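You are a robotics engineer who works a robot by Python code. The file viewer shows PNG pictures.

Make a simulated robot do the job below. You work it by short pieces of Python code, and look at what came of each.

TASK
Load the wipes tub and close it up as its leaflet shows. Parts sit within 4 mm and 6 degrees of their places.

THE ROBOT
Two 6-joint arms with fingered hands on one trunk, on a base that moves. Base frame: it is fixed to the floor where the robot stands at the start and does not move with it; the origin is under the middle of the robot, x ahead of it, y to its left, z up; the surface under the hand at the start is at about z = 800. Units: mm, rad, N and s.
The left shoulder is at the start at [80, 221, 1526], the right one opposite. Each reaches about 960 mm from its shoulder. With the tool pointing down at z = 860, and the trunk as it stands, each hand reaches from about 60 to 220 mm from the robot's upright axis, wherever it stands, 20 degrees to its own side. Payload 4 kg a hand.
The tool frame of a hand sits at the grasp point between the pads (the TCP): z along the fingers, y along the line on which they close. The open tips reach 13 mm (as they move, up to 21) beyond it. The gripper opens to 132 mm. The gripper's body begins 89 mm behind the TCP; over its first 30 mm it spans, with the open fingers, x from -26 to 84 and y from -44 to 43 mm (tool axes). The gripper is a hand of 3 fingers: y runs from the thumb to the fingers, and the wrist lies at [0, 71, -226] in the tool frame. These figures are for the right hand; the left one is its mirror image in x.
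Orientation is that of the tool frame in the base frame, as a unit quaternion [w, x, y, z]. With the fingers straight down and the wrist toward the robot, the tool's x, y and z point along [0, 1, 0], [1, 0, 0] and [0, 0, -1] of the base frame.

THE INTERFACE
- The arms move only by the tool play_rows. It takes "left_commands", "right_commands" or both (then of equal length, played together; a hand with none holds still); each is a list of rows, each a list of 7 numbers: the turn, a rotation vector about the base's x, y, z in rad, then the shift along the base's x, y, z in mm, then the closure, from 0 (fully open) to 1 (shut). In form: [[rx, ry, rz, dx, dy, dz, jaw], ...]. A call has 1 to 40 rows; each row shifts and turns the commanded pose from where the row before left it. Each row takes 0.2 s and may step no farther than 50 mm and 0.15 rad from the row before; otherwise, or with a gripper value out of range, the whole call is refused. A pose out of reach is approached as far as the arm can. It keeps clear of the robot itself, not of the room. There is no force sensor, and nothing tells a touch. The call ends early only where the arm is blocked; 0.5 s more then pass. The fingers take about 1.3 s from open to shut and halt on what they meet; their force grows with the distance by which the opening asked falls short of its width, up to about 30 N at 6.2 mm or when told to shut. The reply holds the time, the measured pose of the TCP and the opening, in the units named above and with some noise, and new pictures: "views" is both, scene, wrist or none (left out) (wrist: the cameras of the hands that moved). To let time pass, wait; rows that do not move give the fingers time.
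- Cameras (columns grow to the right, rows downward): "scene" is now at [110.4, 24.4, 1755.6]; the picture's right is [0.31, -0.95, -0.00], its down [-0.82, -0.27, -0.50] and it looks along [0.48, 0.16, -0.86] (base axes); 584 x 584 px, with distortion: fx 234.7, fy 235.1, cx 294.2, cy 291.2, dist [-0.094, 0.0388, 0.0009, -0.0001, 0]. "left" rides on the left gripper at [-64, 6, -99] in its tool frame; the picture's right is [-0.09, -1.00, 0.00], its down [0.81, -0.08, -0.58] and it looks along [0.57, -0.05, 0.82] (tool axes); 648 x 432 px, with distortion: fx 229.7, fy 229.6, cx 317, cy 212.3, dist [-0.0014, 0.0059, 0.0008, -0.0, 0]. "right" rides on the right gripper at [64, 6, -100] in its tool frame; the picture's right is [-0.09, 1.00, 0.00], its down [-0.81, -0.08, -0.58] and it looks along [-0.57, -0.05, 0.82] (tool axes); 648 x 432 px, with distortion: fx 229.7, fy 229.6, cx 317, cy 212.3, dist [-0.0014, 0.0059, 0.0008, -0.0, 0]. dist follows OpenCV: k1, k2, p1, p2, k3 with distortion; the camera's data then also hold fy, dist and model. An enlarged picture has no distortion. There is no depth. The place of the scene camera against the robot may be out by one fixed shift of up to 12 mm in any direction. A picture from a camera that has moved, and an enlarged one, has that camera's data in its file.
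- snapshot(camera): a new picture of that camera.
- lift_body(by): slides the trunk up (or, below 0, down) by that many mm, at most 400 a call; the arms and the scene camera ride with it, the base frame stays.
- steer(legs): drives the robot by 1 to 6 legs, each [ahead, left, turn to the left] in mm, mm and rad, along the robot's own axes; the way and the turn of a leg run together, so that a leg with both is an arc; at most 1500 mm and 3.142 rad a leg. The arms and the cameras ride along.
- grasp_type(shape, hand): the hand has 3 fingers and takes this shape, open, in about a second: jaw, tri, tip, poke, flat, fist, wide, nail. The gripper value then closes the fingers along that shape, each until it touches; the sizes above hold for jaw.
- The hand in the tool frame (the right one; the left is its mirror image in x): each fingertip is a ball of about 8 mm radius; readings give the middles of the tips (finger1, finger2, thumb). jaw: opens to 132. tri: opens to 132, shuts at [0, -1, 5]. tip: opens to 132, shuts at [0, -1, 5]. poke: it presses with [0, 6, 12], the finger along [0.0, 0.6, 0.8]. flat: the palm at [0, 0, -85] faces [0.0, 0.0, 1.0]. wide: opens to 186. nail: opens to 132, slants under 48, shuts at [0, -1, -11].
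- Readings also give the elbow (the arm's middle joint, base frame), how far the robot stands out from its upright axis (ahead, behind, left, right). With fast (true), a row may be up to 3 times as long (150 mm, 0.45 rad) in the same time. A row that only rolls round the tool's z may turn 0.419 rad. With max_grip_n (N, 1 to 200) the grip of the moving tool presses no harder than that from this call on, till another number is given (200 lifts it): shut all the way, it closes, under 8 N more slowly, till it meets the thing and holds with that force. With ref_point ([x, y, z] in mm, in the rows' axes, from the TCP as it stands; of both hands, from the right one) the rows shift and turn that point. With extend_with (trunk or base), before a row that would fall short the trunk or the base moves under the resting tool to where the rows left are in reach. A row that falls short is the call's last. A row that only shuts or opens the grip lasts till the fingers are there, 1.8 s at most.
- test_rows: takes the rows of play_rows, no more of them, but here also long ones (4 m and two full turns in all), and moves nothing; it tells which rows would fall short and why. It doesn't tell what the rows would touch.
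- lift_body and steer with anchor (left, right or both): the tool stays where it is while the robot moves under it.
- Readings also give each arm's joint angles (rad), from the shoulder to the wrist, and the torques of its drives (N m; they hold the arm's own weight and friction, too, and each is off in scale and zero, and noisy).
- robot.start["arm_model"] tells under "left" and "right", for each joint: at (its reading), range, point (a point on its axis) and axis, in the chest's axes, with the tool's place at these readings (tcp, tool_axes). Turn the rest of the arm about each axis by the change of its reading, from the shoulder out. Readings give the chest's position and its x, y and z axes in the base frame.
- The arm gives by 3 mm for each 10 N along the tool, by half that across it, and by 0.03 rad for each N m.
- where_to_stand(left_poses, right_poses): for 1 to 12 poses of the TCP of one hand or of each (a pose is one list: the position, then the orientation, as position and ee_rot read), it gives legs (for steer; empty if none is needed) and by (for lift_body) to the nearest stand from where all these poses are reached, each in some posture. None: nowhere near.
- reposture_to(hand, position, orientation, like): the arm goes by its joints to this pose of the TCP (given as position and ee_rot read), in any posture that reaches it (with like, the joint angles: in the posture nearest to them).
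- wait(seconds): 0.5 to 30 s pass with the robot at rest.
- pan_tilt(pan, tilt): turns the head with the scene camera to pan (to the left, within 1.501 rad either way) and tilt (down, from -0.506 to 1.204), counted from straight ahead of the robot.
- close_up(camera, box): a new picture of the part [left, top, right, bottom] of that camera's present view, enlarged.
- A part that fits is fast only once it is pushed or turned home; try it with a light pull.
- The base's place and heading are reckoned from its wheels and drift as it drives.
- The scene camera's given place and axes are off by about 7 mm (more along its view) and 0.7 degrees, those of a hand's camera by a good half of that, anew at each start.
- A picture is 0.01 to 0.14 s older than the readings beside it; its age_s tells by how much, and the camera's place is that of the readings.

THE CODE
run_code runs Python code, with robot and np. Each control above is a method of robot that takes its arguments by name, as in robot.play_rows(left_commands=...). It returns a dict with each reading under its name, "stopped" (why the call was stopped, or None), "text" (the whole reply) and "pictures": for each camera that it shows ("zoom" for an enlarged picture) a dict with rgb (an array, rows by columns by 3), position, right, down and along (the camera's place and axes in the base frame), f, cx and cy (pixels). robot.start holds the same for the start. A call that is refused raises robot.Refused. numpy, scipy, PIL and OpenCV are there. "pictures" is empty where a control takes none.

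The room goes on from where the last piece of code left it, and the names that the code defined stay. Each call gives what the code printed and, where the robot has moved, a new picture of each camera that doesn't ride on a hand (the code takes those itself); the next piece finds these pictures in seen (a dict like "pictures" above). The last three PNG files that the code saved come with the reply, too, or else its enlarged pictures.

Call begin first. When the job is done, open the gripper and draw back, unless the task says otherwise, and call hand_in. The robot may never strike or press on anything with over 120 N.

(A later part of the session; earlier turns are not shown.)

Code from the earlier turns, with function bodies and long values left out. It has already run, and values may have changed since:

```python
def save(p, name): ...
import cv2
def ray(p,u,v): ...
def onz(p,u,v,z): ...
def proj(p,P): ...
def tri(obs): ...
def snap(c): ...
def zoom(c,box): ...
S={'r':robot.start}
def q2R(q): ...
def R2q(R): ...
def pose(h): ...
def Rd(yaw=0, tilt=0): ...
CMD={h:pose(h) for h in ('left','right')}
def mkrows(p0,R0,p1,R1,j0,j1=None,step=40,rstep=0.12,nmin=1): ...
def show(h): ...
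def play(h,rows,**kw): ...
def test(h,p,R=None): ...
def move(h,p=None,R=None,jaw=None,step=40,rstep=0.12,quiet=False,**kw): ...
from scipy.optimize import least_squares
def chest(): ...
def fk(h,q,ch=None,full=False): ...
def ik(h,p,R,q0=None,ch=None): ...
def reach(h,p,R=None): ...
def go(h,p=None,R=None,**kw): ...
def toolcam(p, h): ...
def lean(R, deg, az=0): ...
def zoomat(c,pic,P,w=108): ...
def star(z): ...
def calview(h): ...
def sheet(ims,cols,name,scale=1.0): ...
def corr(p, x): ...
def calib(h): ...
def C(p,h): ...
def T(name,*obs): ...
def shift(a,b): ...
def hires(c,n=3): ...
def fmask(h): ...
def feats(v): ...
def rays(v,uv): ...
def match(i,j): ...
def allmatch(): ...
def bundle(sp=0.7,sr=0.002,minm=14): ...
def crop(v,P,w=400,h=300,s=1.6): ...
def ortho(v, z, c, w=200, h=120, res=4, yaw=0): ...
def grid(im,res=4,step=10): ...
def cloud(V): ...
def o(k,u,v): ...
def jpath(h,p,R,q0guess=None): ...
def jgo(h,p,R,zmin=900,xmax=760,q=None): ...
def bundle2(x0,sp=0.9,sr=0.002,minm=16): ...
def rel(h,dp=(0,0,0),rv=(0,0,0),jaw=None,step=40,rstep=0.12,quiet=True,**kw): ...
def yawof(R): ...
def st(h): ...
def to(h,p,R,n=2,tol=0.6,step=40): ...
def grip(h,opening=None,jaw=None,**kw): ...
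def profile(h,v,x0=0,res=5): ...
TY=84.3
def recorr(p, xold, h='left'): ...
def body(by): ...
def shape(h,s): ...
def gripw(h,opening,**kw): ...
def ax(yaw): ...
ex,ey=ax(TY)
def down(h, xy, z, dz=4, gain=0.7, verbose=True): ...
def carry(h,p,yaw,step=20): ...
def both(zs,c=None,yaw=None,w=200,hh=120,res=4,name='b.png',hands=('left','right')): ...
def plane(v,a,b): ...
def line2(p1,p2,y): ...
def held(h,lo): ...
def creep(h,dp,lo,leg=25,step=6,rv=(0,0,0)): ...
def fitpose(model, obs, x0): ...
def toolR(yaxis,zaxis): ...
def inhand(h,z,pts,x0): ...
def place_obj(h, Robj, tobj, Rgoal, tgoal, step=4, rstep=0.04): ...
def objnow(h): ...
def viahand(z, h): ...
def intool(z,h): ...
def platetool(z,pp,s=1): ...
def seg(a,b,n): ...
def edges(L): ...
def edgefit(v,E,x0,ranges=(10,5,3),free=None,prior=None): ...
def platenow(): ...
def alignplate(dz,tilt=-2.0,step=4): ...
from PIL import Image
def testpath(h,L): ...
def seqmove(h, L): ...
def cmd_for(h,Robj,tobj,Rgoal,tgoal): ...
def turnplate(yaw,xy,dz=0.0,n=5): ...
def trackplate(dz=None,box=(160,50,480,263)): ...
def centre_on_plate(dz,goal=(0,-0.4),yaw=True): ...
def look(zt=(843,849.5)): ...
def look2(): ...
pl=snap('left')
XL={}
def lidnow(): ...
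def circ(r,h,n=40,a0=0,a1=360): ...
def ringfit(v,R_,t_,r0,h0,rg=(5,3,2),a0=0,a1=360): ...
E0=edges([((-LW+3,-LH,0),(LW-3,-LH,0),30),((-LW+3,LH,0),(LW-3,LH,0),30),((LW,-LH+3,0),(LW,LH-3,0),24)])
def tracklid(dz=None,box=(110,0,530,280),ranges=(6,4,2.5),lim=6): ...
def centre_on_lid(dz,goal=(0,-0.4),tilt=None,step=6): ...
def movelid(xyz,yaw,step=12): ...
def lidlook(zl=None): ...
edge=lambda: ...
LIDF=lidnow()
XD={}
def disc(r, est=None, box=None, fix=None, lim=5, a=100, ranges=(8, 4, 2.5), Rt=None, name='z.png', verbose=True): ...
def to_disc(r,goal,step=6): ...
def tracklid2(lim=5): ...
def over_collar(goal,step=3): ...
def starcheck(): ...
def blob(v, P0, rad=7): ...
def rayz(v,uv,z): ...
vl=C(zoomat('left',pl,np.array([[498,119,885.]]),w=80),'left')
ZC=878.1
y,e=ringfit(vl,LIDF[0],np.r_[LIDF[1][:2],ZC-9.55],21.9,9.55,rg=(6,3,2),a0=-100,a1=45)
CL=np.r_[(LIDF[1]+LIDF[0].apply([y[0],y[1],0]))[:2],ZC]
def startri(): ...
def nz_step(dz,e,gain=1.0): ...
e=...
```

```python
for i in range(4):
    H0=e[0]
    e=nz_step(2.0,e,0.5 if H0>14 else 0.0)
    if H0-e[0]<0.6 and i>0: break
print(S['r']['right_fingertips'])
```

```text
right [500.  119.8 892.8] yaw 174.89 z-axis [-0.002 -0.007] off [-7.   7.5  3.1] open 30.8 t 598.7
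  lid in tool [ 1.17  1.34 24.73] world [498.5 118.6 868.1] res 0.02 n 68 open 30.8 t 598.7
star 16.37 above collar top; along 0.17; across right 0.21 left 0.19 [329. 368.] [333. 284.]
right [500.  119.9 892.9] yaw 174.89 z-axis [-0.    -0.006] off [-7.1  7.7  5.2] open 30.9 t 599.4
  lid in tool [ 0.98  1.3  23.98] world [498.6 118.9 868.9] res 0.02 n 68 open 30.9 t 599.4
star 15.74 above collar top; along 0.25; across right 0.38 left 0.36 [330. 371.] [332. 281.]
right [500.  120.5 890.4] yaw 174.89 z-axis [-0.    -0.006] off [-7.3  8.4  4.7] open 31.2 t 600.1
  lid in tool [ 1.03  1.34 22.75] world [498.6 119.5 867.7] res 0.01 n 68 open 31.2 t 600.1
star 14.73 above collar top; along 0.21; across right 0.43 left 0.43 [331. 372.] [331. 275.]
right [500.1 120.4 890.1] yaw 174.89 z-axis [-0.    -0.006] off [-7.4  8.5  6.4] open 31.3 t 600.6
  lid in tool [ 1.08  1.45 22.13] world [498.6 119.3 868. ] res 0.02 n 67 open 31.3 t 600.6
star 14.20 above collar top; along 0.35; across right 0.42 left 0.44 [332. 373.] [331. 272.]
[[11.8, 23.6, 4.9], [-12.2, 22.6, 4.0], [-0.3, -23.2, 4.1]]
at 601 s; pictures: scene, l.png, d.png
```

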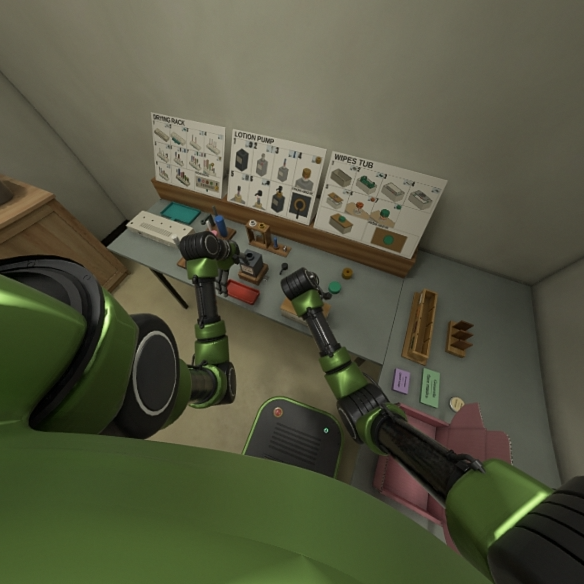

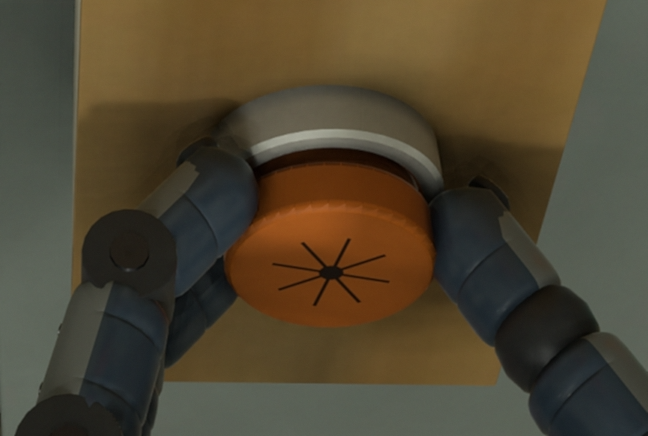

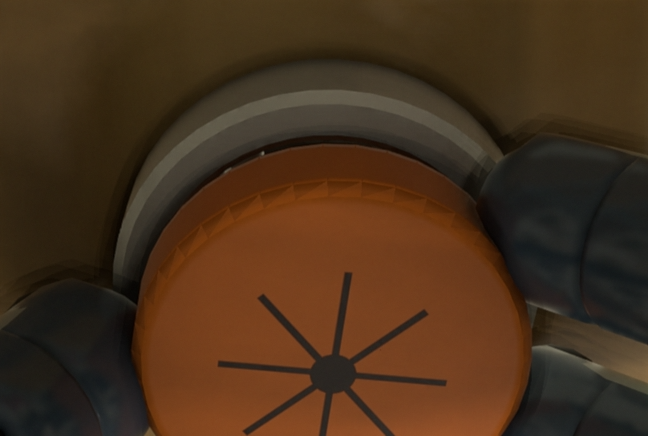

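```python
e=nz_step(2.0,e,0.0)
rel('right',[0,0,5.0],step=2); st('right'); XL['x'][5]+=1; tracklid2(); e=startri()
grip('right',46)
p,R=pose('right'); st('right'); tracklid2(); e=startri()
```

```text
right [500.6 120.7 889.7] yaw 174.89 z-axis [-0.    -0.006] off [-6.9  8.8  8. ] open 31.4 t 601.2
  lid in tool [ 1.46  1.56 20.82] world [498.9 119.3 868.9] res 0.04 n 63 open 31.4 t 601.2
star 14.37 above collar top; along 0.17; across right 0.47 left 0.11 [334. 377.] [331. 265.]
right [500.7 120.4 890.2] yaw 174.89 z-axis [-0.003 -0.005] off [-6.8  8.5  3.5] open 31.3 t 602.1
  lid in tool [ 0.99  1.65 21.03] world [498.9 119.4 869.2] res 0.03 n 64 open 31.3 t 602.1
star 13.75 above collar top; along -0.39; across right 0.34 left 1.10 [334. 371.] [328. 264.]
jaw 0.651 open 46.2 [[12.8, 31.3, 5.3], [-11.5, 31.4, 4.7], [-0.1, -31.6, 3.8]]
right [499.5 119.4 891. ] yaw 174.73 z-axis [-0.003 -0.005] off [-8.   7.5  4.3] open 46.2 t 603.3
  lid in tool [ 0.02  2.5  21.52] world [496.9 119.5 869.5] res 0.01 n 72 open 46.2 t 603.3
star 13.71 above collar top; along -0.42; across right 0.19 left 1.04 [342. 376.] [328. 263.]
at 603 s; pictures: scene, l.png, d.png
```

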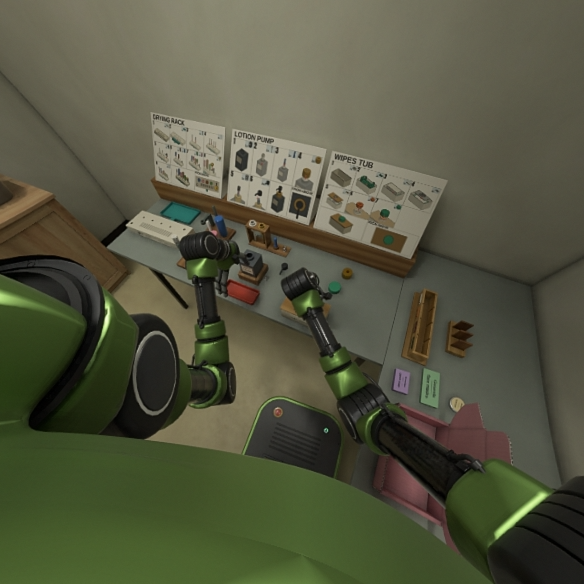

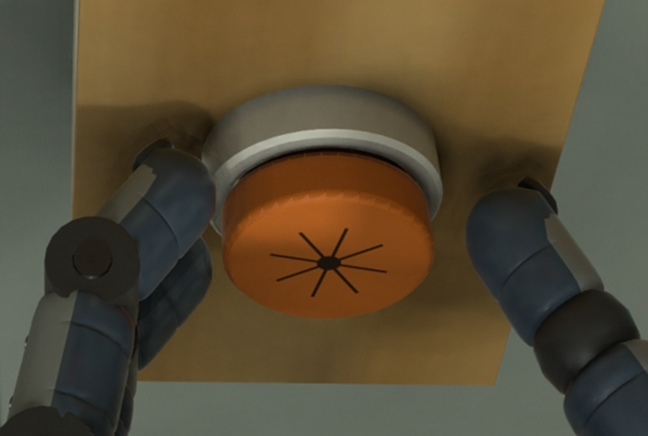

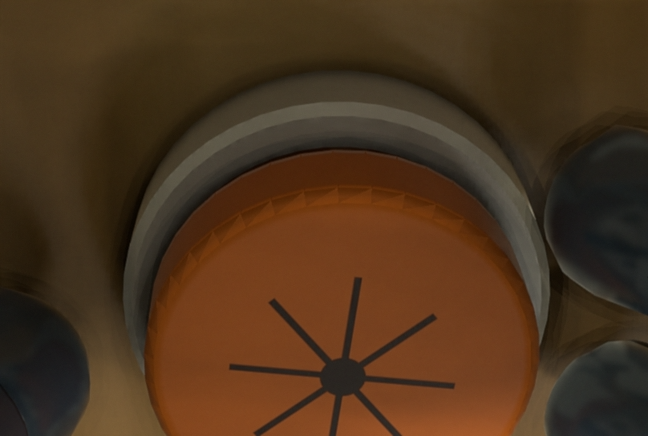

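```python
rel('right',[0,0,35],step=10); XL['x'][5]+=35
shape('right','poke'); st('right')
try: tracklid2(lim=6)
except Exception as ex_: print(ex_)
save(hires('right'),'r.png'); save(zoomat('left',pl,np.array([[498,119,915.]]),w=160),'l.png')
```

```text
poke 0.0 [[12.7, 12.5, -21.4], [-12.7, 13.6, -21.6], [0.0, 26.1, -12.0]]
right [500.7 117.9 924.1] yaw 174.73 z-axis [-0.003 -0.005] off [-6.8  6.   2.4] open 0.0 t 606.2
  lid in tool [-1.64  3.26 52.97] world [497.4 119.5 871.1] res 0.01 n 53 open 0.0 t 606.2
at 606 s; pictures: scene, r.png, l.png
```

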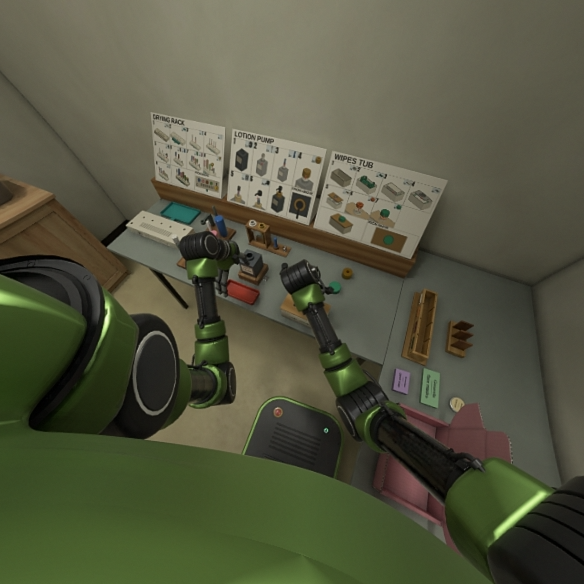

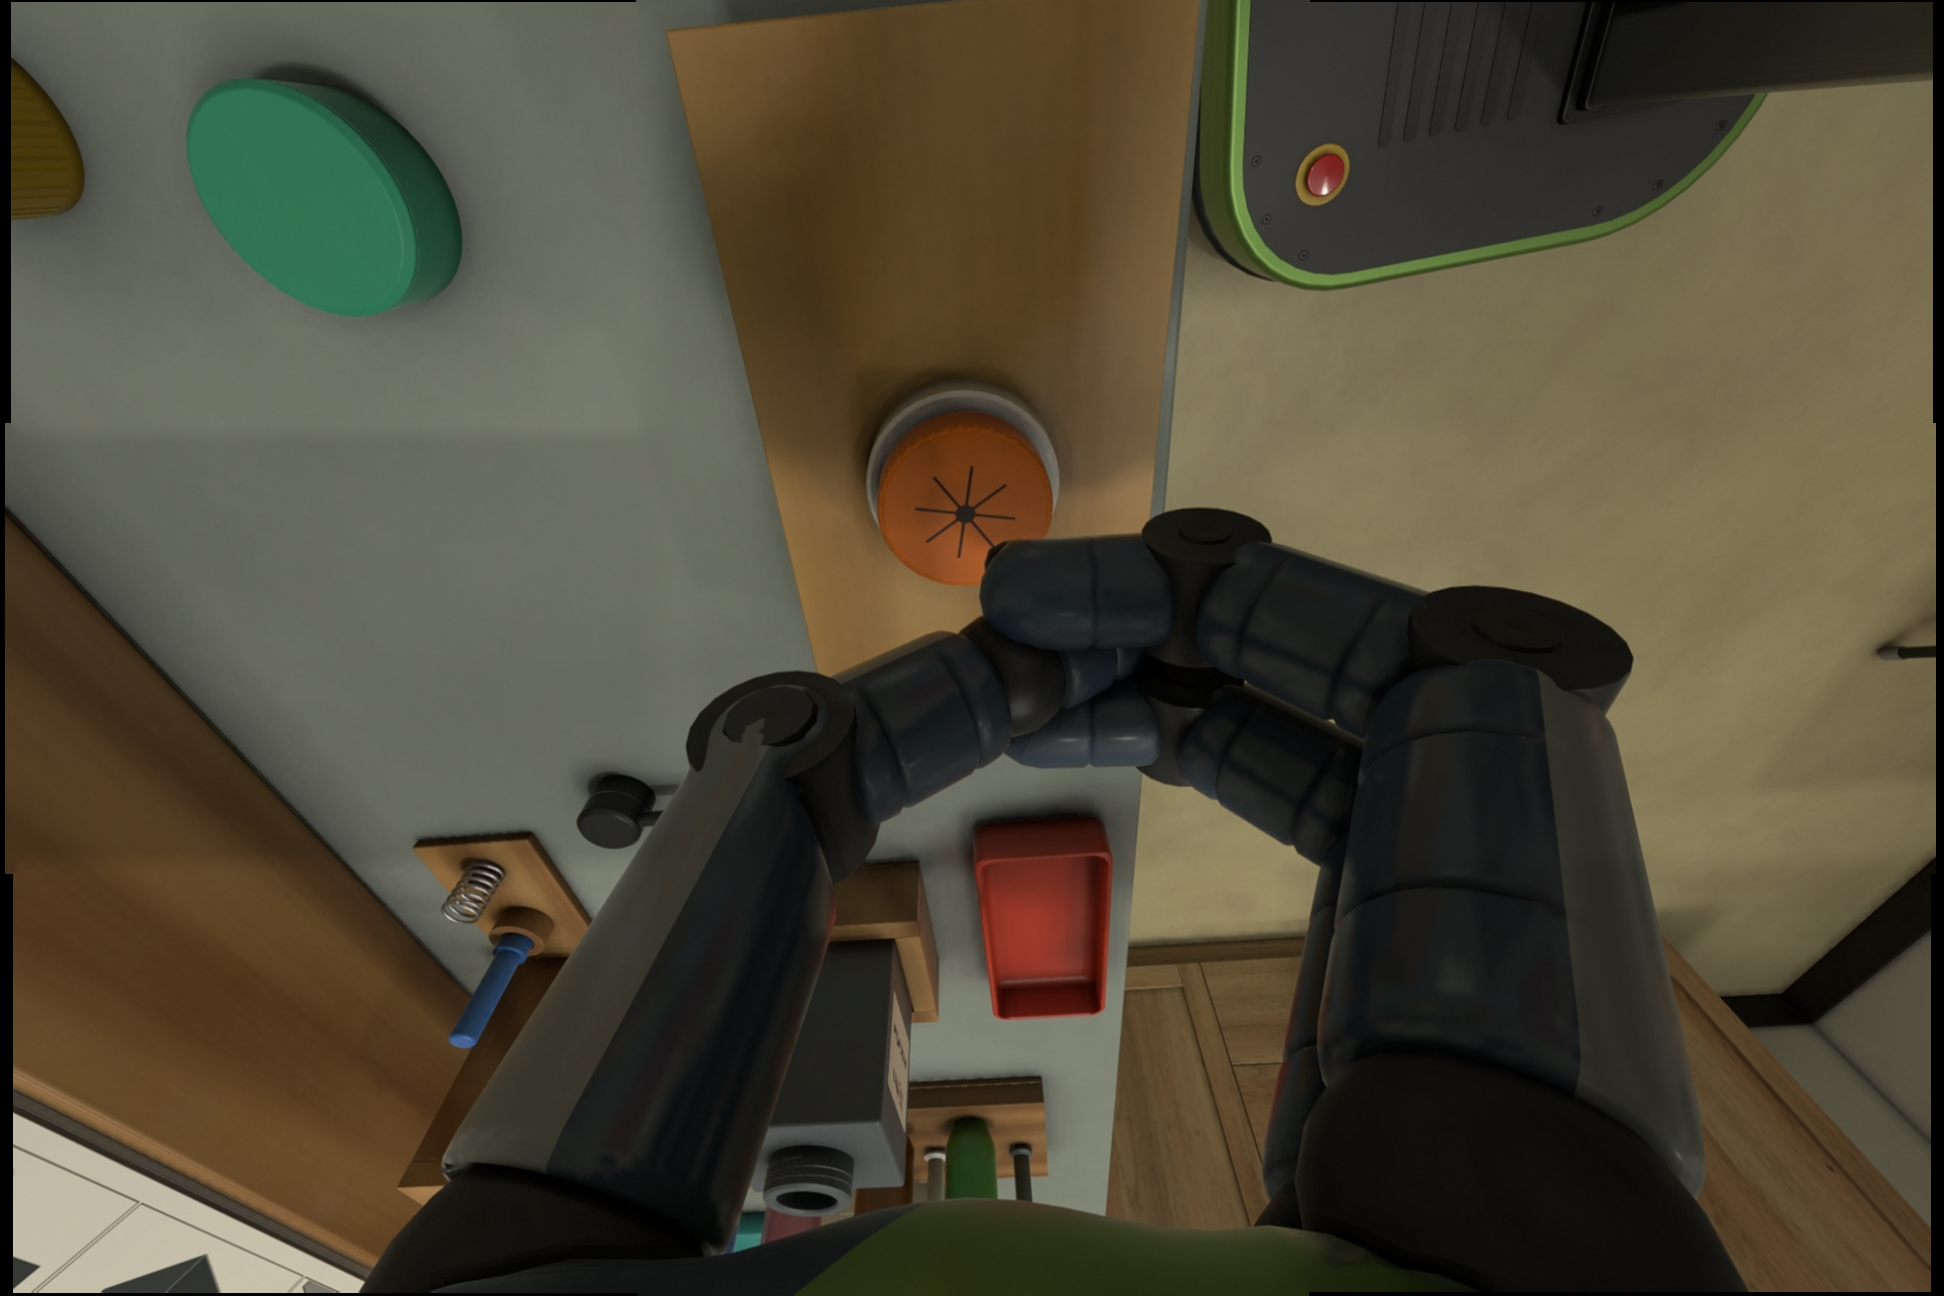

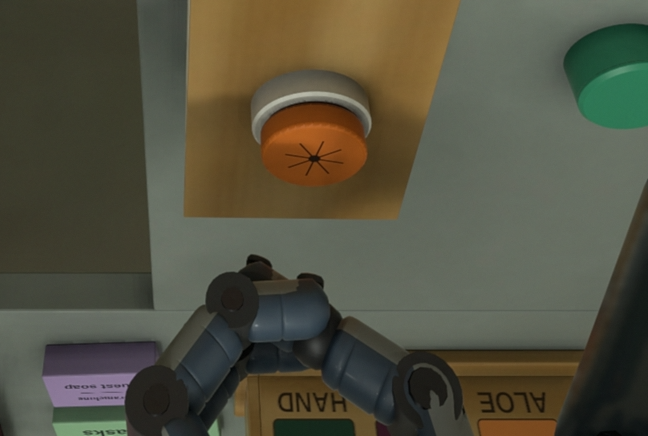

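```python
r=robot.wait(seconds=1.0); S['r']=r; print(r['right_fingertips'],r['right_opening'],r['right_shape'])
grip('right',jaw=0.0)
save(zoomat('left',pl,np.array([[498,119,915.]]),w=160),'l.png')
```

```text
[[11.2, 14.4, -21.6], [-12.1, 13.2, -22.3], [0.3, 25.9, -13.6]] 0.0 poke
jaw 0.000 open 0.0 [[11.2, 14.4, -21.6], [-12.1, 13.2, -22.3], [0.3, 25.9, -13.6]]
at 608 s; pictures: scene, l.png
```

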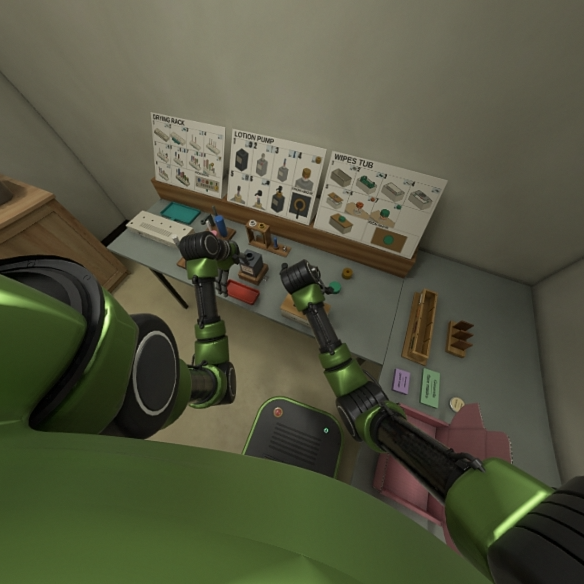

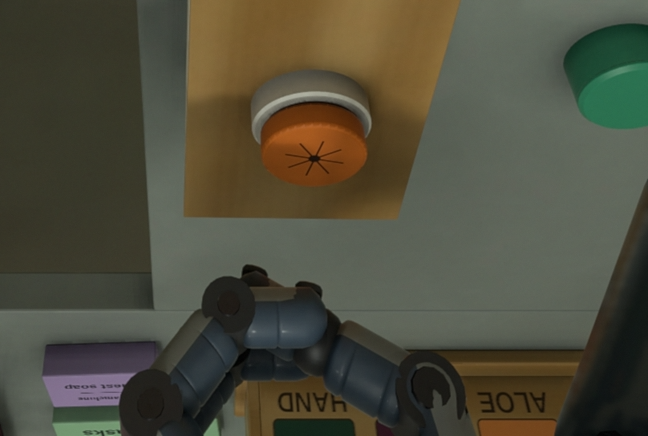

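```python
shape('right','tri')
grip('right',jaw=1.0,max_grip_n=15); st('right')
save(hires('right'),'r.png'); save(zoomat('left',pl,np.array([[498,119,915.]]),w=160),'l.png')
```

```text
tri 130.8 [[12.5, 71.8, 5.3], [-12.0, 69.3, 7.0], [-0.1, -70.6, 5.8]]
jaw 1.000 open 0.0 [[11.9, 4.6, 4.9], [-12.3, 3.9, 4.1], [-0.2, -1.2, 1.8]]
right [500.7 117.9 924.1] yaw 174.73 z-axis [-0.003 -0.005] off [-6.8  6.   2.4] open 0.0 t 613.7
at 614 s; pictures: scene, r.png, l.png
```

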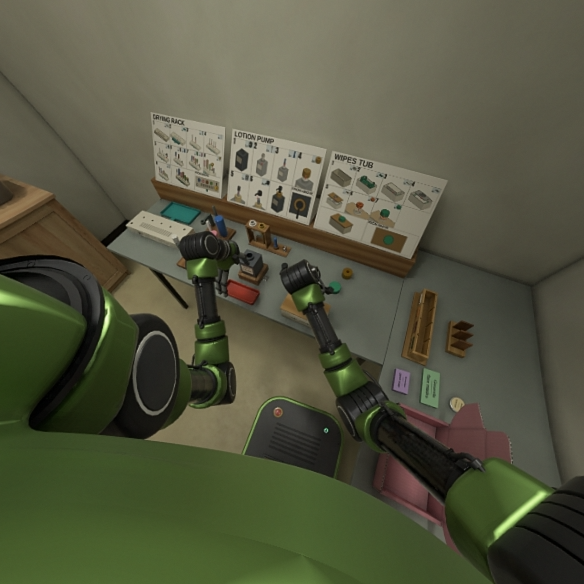

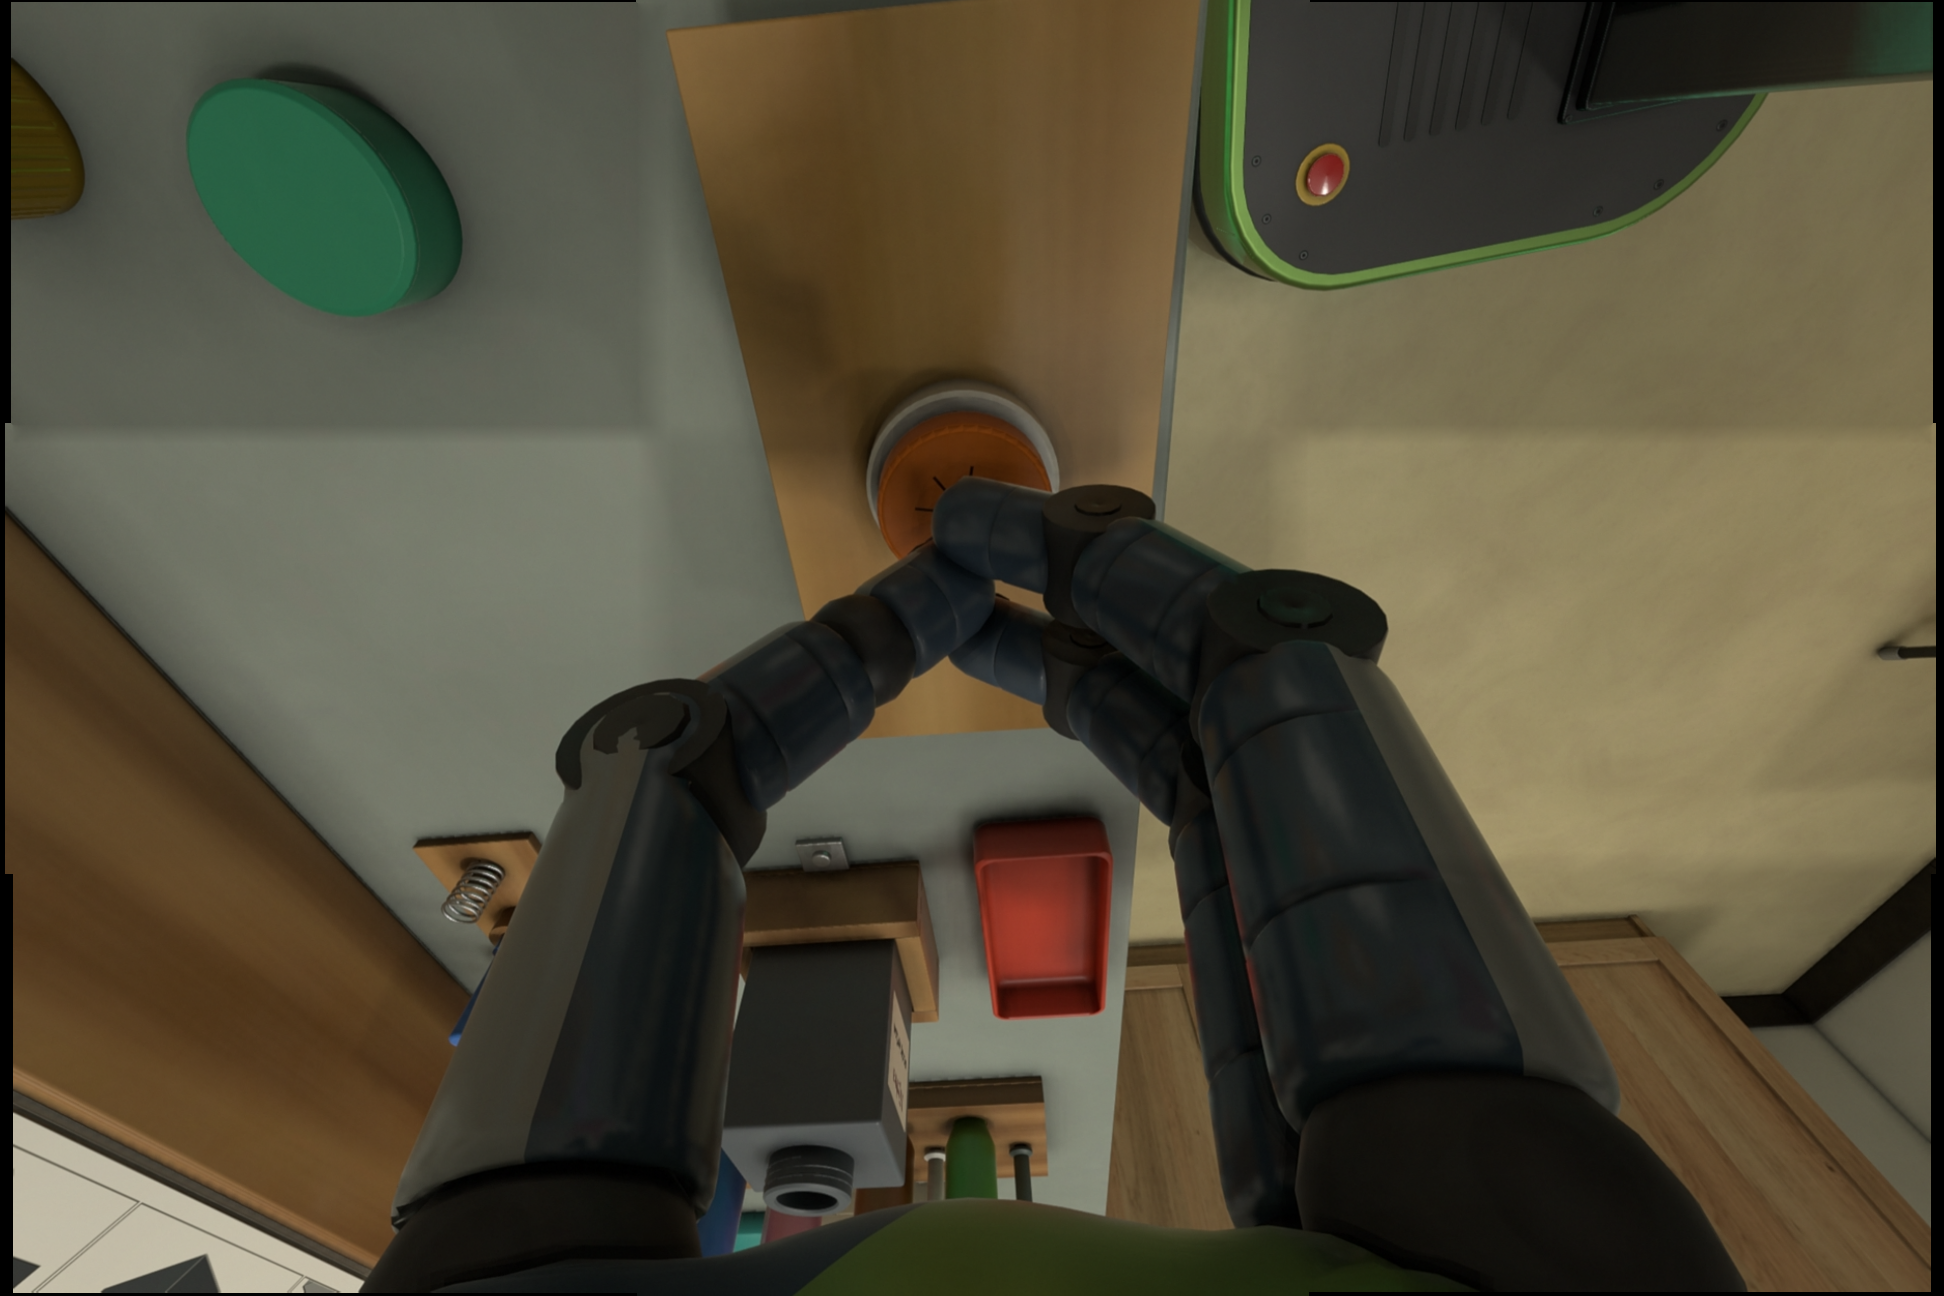

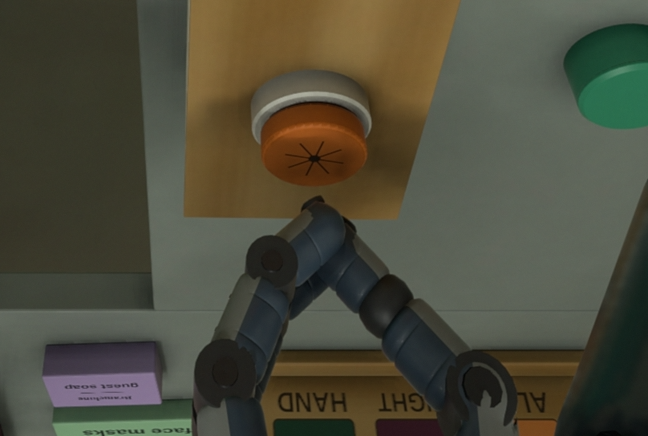

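```python
tracklid2()
over_collar((0.6,4.0,42),step=4)
nzv=lambda: zoomat('left',pl,np.array([[498,119,883.]]),w=70)['rgb']
ims=[nzv()]
over_collar((0.6,4.0,38.5),step=2)
for i in range(5):
    rel('right',[0,0,-2],step=1); st('right'); XL['x'][5]-=1; tracklid2(); ims.append(nzv())
print(S['r']['right_fingertips']); sheet(ims,3,'l.png')
```

```text
lid in tool [ 3.08  3.37 52.9 ] world [496.9 114.9 871.2] res 0.01 n 55 open 0.0 t 613.7
right [499.4 116.3 912.9] yaw 174.73 z-axis [-0.002 -0.007] off [-8.5  6.9  2.1] open 0.0 t 614.8
  lid in tool [-0.38  3.53 43.19] world [495.8 116.7 869.7] res 0.03 n 60 open 0.0 t 614.8
right [500.7 116.9 909.5] yaw 174.73 z-axis [-0.    -0.006] off [-7.7  6.6  3.4] open 0.0 t 615.9
  lid in tool [-0.11  3.28 39.44] world [497.4 117.1 870.1] res 0.03 n 58 open 0.0 t 615.9
right [500.7 117.5 907.3] yaw 174.73 z-axis [-0.    -0.006] off [-7.7  7.2  3.2] open 0.0 t 616.7
  lid in tool [-1.06  3.29 39.05] world [497.5 118.6 868.2] res 0.03 n 61 open 0.0 t 616.7
right [501.5 117.1 905.7] yaw 174.73 z-axis [-0.    -0.006] off [-6.9  6.8  3.6] open 0.0 t 617.4
  lid in tool [-1.67  3.01 36.77] world [498.6 118.8 868.9] res 0.02 n 61 open 0.0 t 617.4
right [500.8 119.  902.9] yaw 174.73 z-axis [-0.    -0.006] off [-7.6  8.7  2.8] open 0.0 t 618.2
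  lid in tool [-0.11  2.21 34.46] world [498.6 119.1 868.4] res 0.02 n 61 open 0.0 t 618.2
right [500.8 119.  902.7] yaw 174.73 z-axis [-0.    -0.006] off [-7.6  8.7  4.6] open 0.0 t 618.7
  lid in tool [-0.21  2.08 34.49] world [498.7 119.2 868.2] res 0.03 n 61 open 0.0 t 618.7
right [500.7 118.3 902.5] yaw 174.89 z-axis [-0.    -0.006] off [-7.7  8.   6.4] open 0.0 t 619.4
  lid in tool [-0.65  2.23 33.71] world [498.5 119.  868.8] res 0.04 n 60 open 0.0 t 619.4
[[11.8, 3.9, 4.1], [-12.3, 3.9, 4.1], [-0.2, -1.2, 1.8]]
at 620 s; pictures: scene, l.png
```

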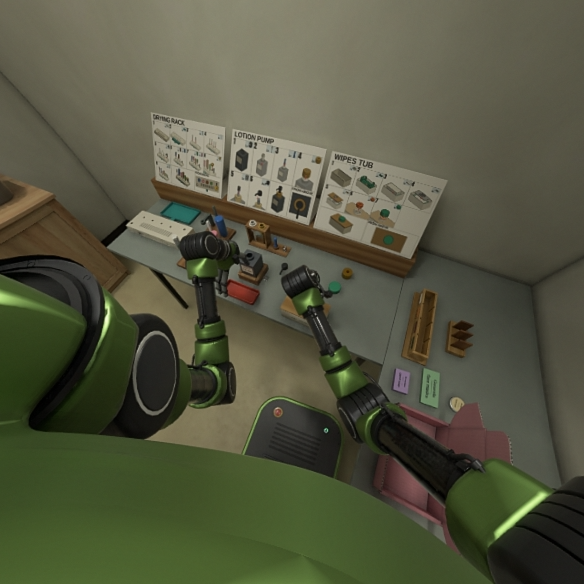

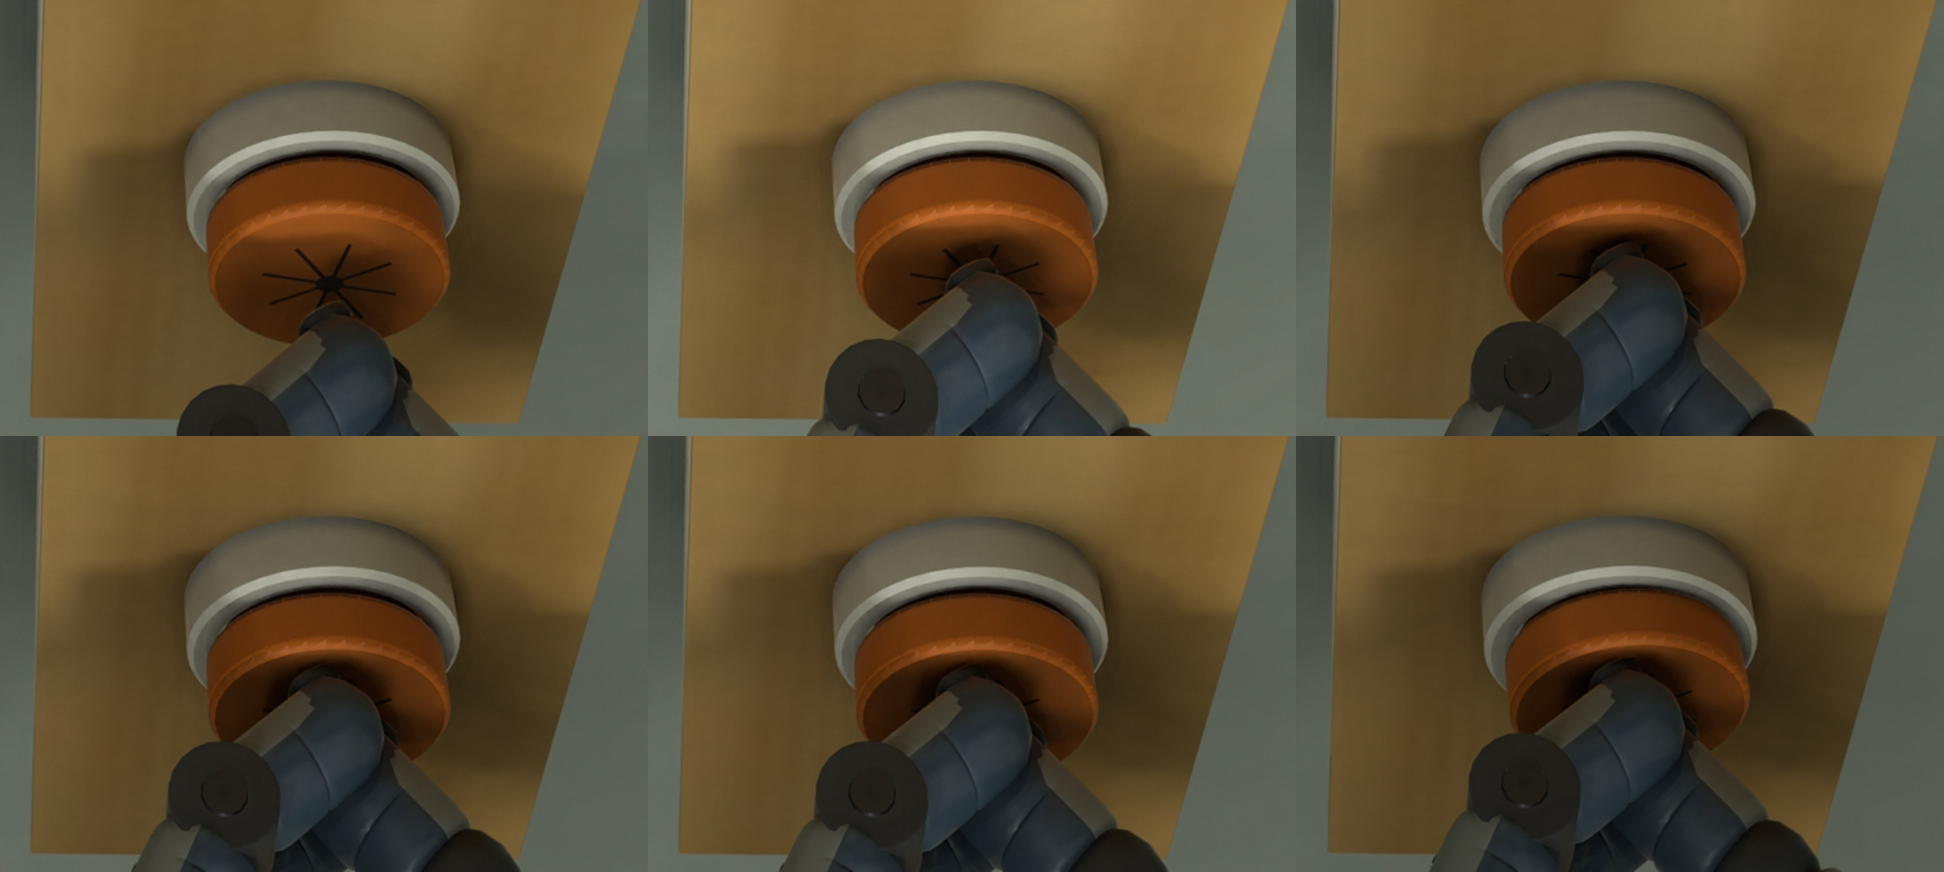

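```python
ims=[]
for i in range(6):
    rel('right',[0,0,-2],step=1); st('right'); XL['x'][5]-=0.5; tracklid2(); ims.append(nzv())
    if pose('right')[0][2]-CMD['right'][0][2]>15: break
print(S['r']['right_fingertips']); sheet(ims,3,'l.png')
```

```text
right [501.  116.8 899.9] yaw 174.89 z-axis [-0.    -0.003] off [-7.4  6.5  5.8] open 0.0 t 620.4
  lid in tool [-0.97  2.04 32.36] world [499.  117.9 867.5] res 0.01 n 60 open 0.0 t 620.4
right [501.1 116.8 899.7] yaw 174.89 z-axis [-0.    -0.003] off [-7.3  6.5  7.6] open 0.0 t 621.1
  lid in tool [-0.89  2.12 32.11] world [499.1 117.8 867.6] res 0.03 n 61 open 0.0 t 621.1
right [501.2 116.8 899.6] yaw 174.89 z-axis [-0.    -0.003] off [-7.2  6.5  9.5] open 0.0 t 621.6
  lid in tool [-0.78  2.28 32.  ] world [499.  117.7 867.6] res 0.01 n 59 open 0.0 t 621.6
right [501.2 116.8 899.5] yaw 174.73 z-axis [ 0.005 -0.003] off [-7.2  6.5 11.4] open 0.0 t 622.3
  lid in tool [-0.48  2.37 31.74] world [499.1 117.4 867.7] res 0.01 n 61 open 0.0 t 622.3
right [500.9 117.8 899.5] yaw 174.73 z-axis [ 0.007 -0.002] off [-7.5  7.5 13.4] open 0.0 t 622.9
  lid in tool [-0.43  2.54 31.63] world [498.6 118.4 867.9] res 0.01 n 62 open 0.0 t 622.9
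right [500.9 117.8 899.4] yaw 174.73 z-axis [ 0.007 -0.002] off [-7.5  7.5 15.3] open 0.0 t 623.4
  lid in tool [-0.53  2.58 31.58] world [498.6 118.5 867.8] res 0.01 n 62 open 0.0 t 623.4
[[12.1, 3.9, 2.2], [-11.8, 3.9, 3.3], [-0.2, -1.2, 1.8]]
at 623 s; pictures: scene, l.png
```

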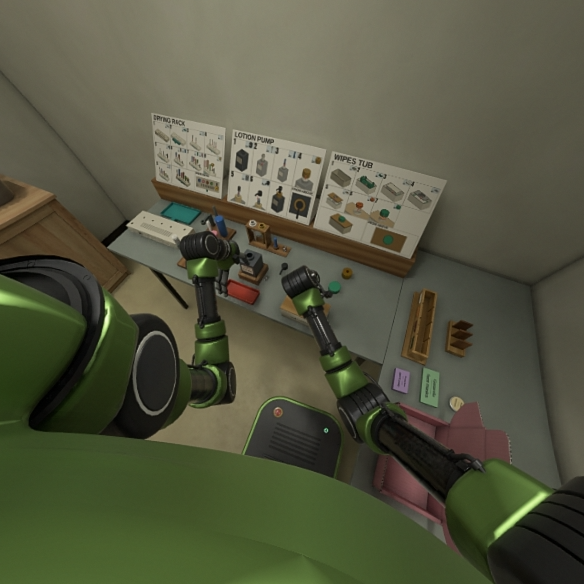

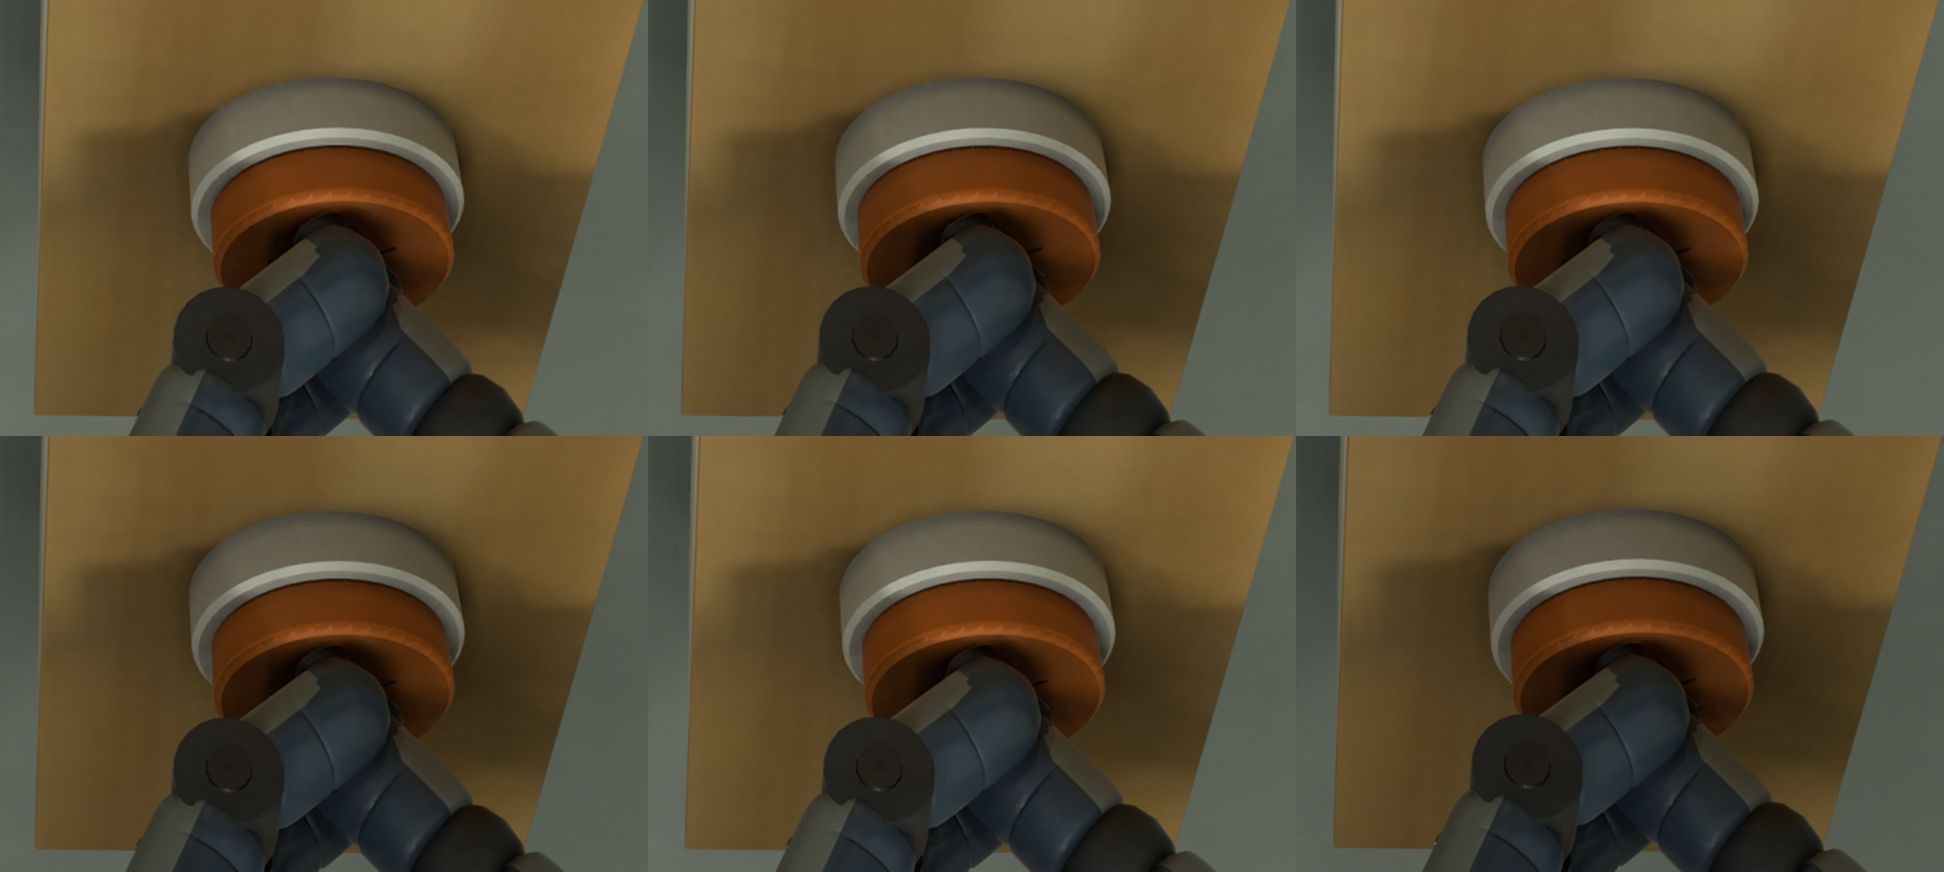

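```python
rel('right',[0,0,14],step=3); rel('right',[0,0,14],step=7); XL['x'][5]+=15; st('right')
shape('right','jaw'); grip('right',46,max_grip_n=6)
EL=E0; tracklid2(lim=7)
p,R=pose('right'); XD['t']=XL['x'][3:]-[0,0,9.55+8]
disc(19,name='d.png')
vl=C(zoomat('left',pl,np.array([[498,119,885.]]),w=80),'left')
y,e_=ringfit(vl,LIDF[0],np.r_[LIDF[1][:2],ZC-9.55],21.9,9.55,rg=(6,3,2),a0=-100,a1=100); print('collar left',y,e_)
CL=np.r_[(LIDF[1]+LIDF[0].apply([y[0],y[1],0]))[:2],ZC]
e=startri(); Image.fromarray(zoomat('left',pl,np.array([[498,119,880.]]),w=44)['rgb']).save('l.png')
```

```text
right [500.1 117.4 915.6] yaw 174.73 z-axis [-0.    -0.006] off [-8.3  7.1  3.5] open 0.0 t 625.4
jaw 131.3 [[11.9, 71.6, 6.4], [-11.8, 71.1, 6.4], [-0.1, -69.2, 6.9]]
jaw 0.651 open 46.3 [[11.7, 31.1, 4.6], [-13.1, 31.3, 5.6], [-0.3, -32.0, 3.8]]
  lid in tool [-0.79  3.2  44.43] world [496.9 118.1 871. ] res 0.02 n 66 open 46.3 t 628.2
  disc in tool [-2.76  2.66 28.53] world [497.6 120.1 886.8] res 0.03 n 70 open 46.3 [[11.7, 31.1, 4.6], [-13.1, 31.3, 5.6], [-0.3, -32.0, 3.8]] t 628.2
collar left [ 0.27  -0.793 21.979] 0.03409802099601755
star 10.70 above collar top; along 0.32; across right -0.51 left 0.03 [336. 263.] [329. 254.]
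at 628 s; pictures: scene, d.png, l.png
```

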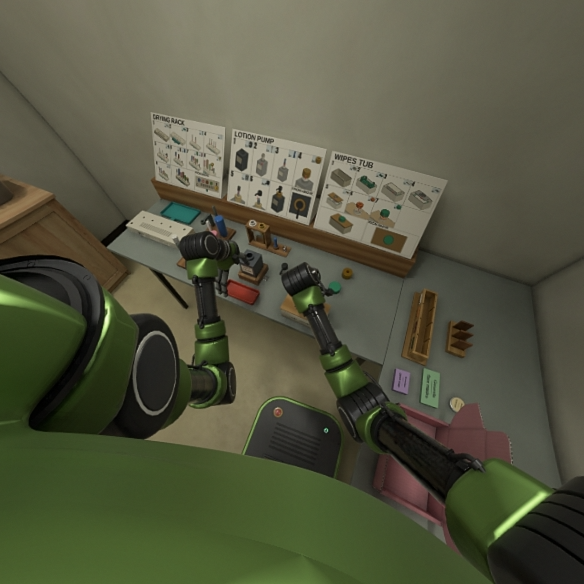

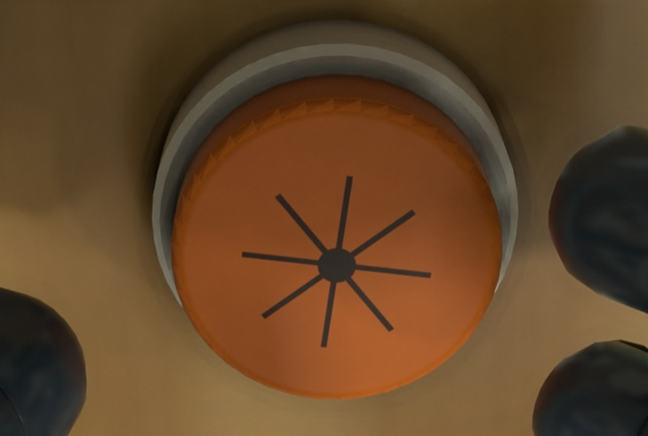

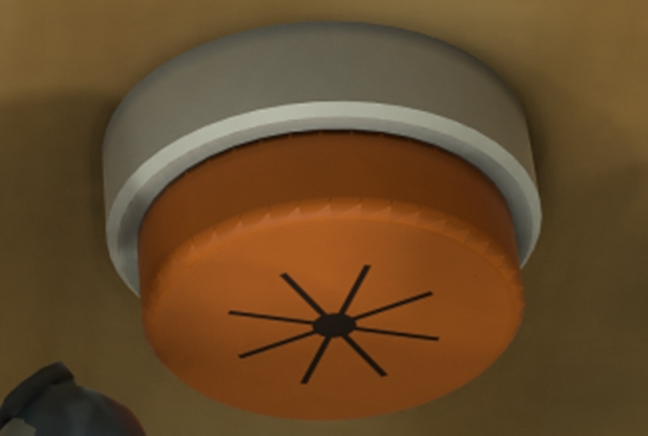

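```python
def to_nz(goal,step=3):
    p,R=pose('right'); d=XD['t']-np.array(goal,float); assert np.linalg.norm(d[:2])<7 and -3<d[2]<30
    rel('right',R.apply(d),step=step); XD['t']=np.array(goal,float); st('right'); return disc(19,name='d.png')
to_nz((0.3,1.0,10),step=6); to_nz((0.3,1.0,2.8),step=2)
wide=lambda: zoomat('left',pl,np.array([[498,140,872.]]),w=130)['rgb']
ims=[wide()]
grip('right',jaw=1.0,max_grip_n=6); st('right'); ims.append(wide()); disc(19,name='d.png')
rel('right',[0,0,3],step=1); st('right'); ims.append(wide()); disc(19,name='d.png')
sheet(ims,3,'l.png')
```

```text
right [499.5 119.7 896.2] yaw 174.73 z-axis [-0.    -0.006] off [-7.5  6.3  2.6] open 46.3 t 629.5
  disc in tool [ 1.11  1.45 10.5 ] world [497.9 118.7 885.7] res 0.03 n 70 open 46.3 [[11.7, 31.1, 4.6], [-13.1, 31.3, 5.6], [-0.3, -32.0, 3.8]] t 629.5
right [499.4 119.9 888.8] yaw 174.73 z-axis [-0.002 -0.007] off [-7.1  7.3  2.9] open 46.3 t 630.7
  disc in tool [-0.55  0.48  3.8 ] world [499.  120.5 885. ] res 0.02 n 70 open 46.3 [[11.7, 31.1, 4.6], [-13.1, 31.3, 5.6], [-0.3, -32.0, 3.8]] t 630.7
jaw 1.000 open 31.2 [[13.1, 22.8, 5.5], [-11.9, 22.7, 5.4], [0.3, -24.8, 3.7]]
right [499.9 120.1 889. ] yaw 174.57 z-axis [-0.002 -0.007] off [-6.6  7.5  3.1] open 31.2 t 632.4
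  disc in tool [-0.02  0.86  3.41] world [499.  120.2 885.6] res 0.09 n 60 open 31.2 [[13.1, 22.8, 5.5], [-11.9, 22.7, 5.4], [0.3, -24.8, 3.7]] t 632.4
right [499.4 120.6 889.5] yaw 174.73 z-axis [-0.003 -0.005] off [-7.1  8.   0.6] open 31.1 t 633.1
  disc in tool [-0.31  0.69  3.65] world [498.7 121.  885.8] res 0.09 n 58 open 31.1 [[13.1, 22.8, 5.5], [-11.9, 22.7, 5.4], [0.3, -24.8, 3.7]] t 633.1
at 633 s; pictures: scene, d.png, l.png
```

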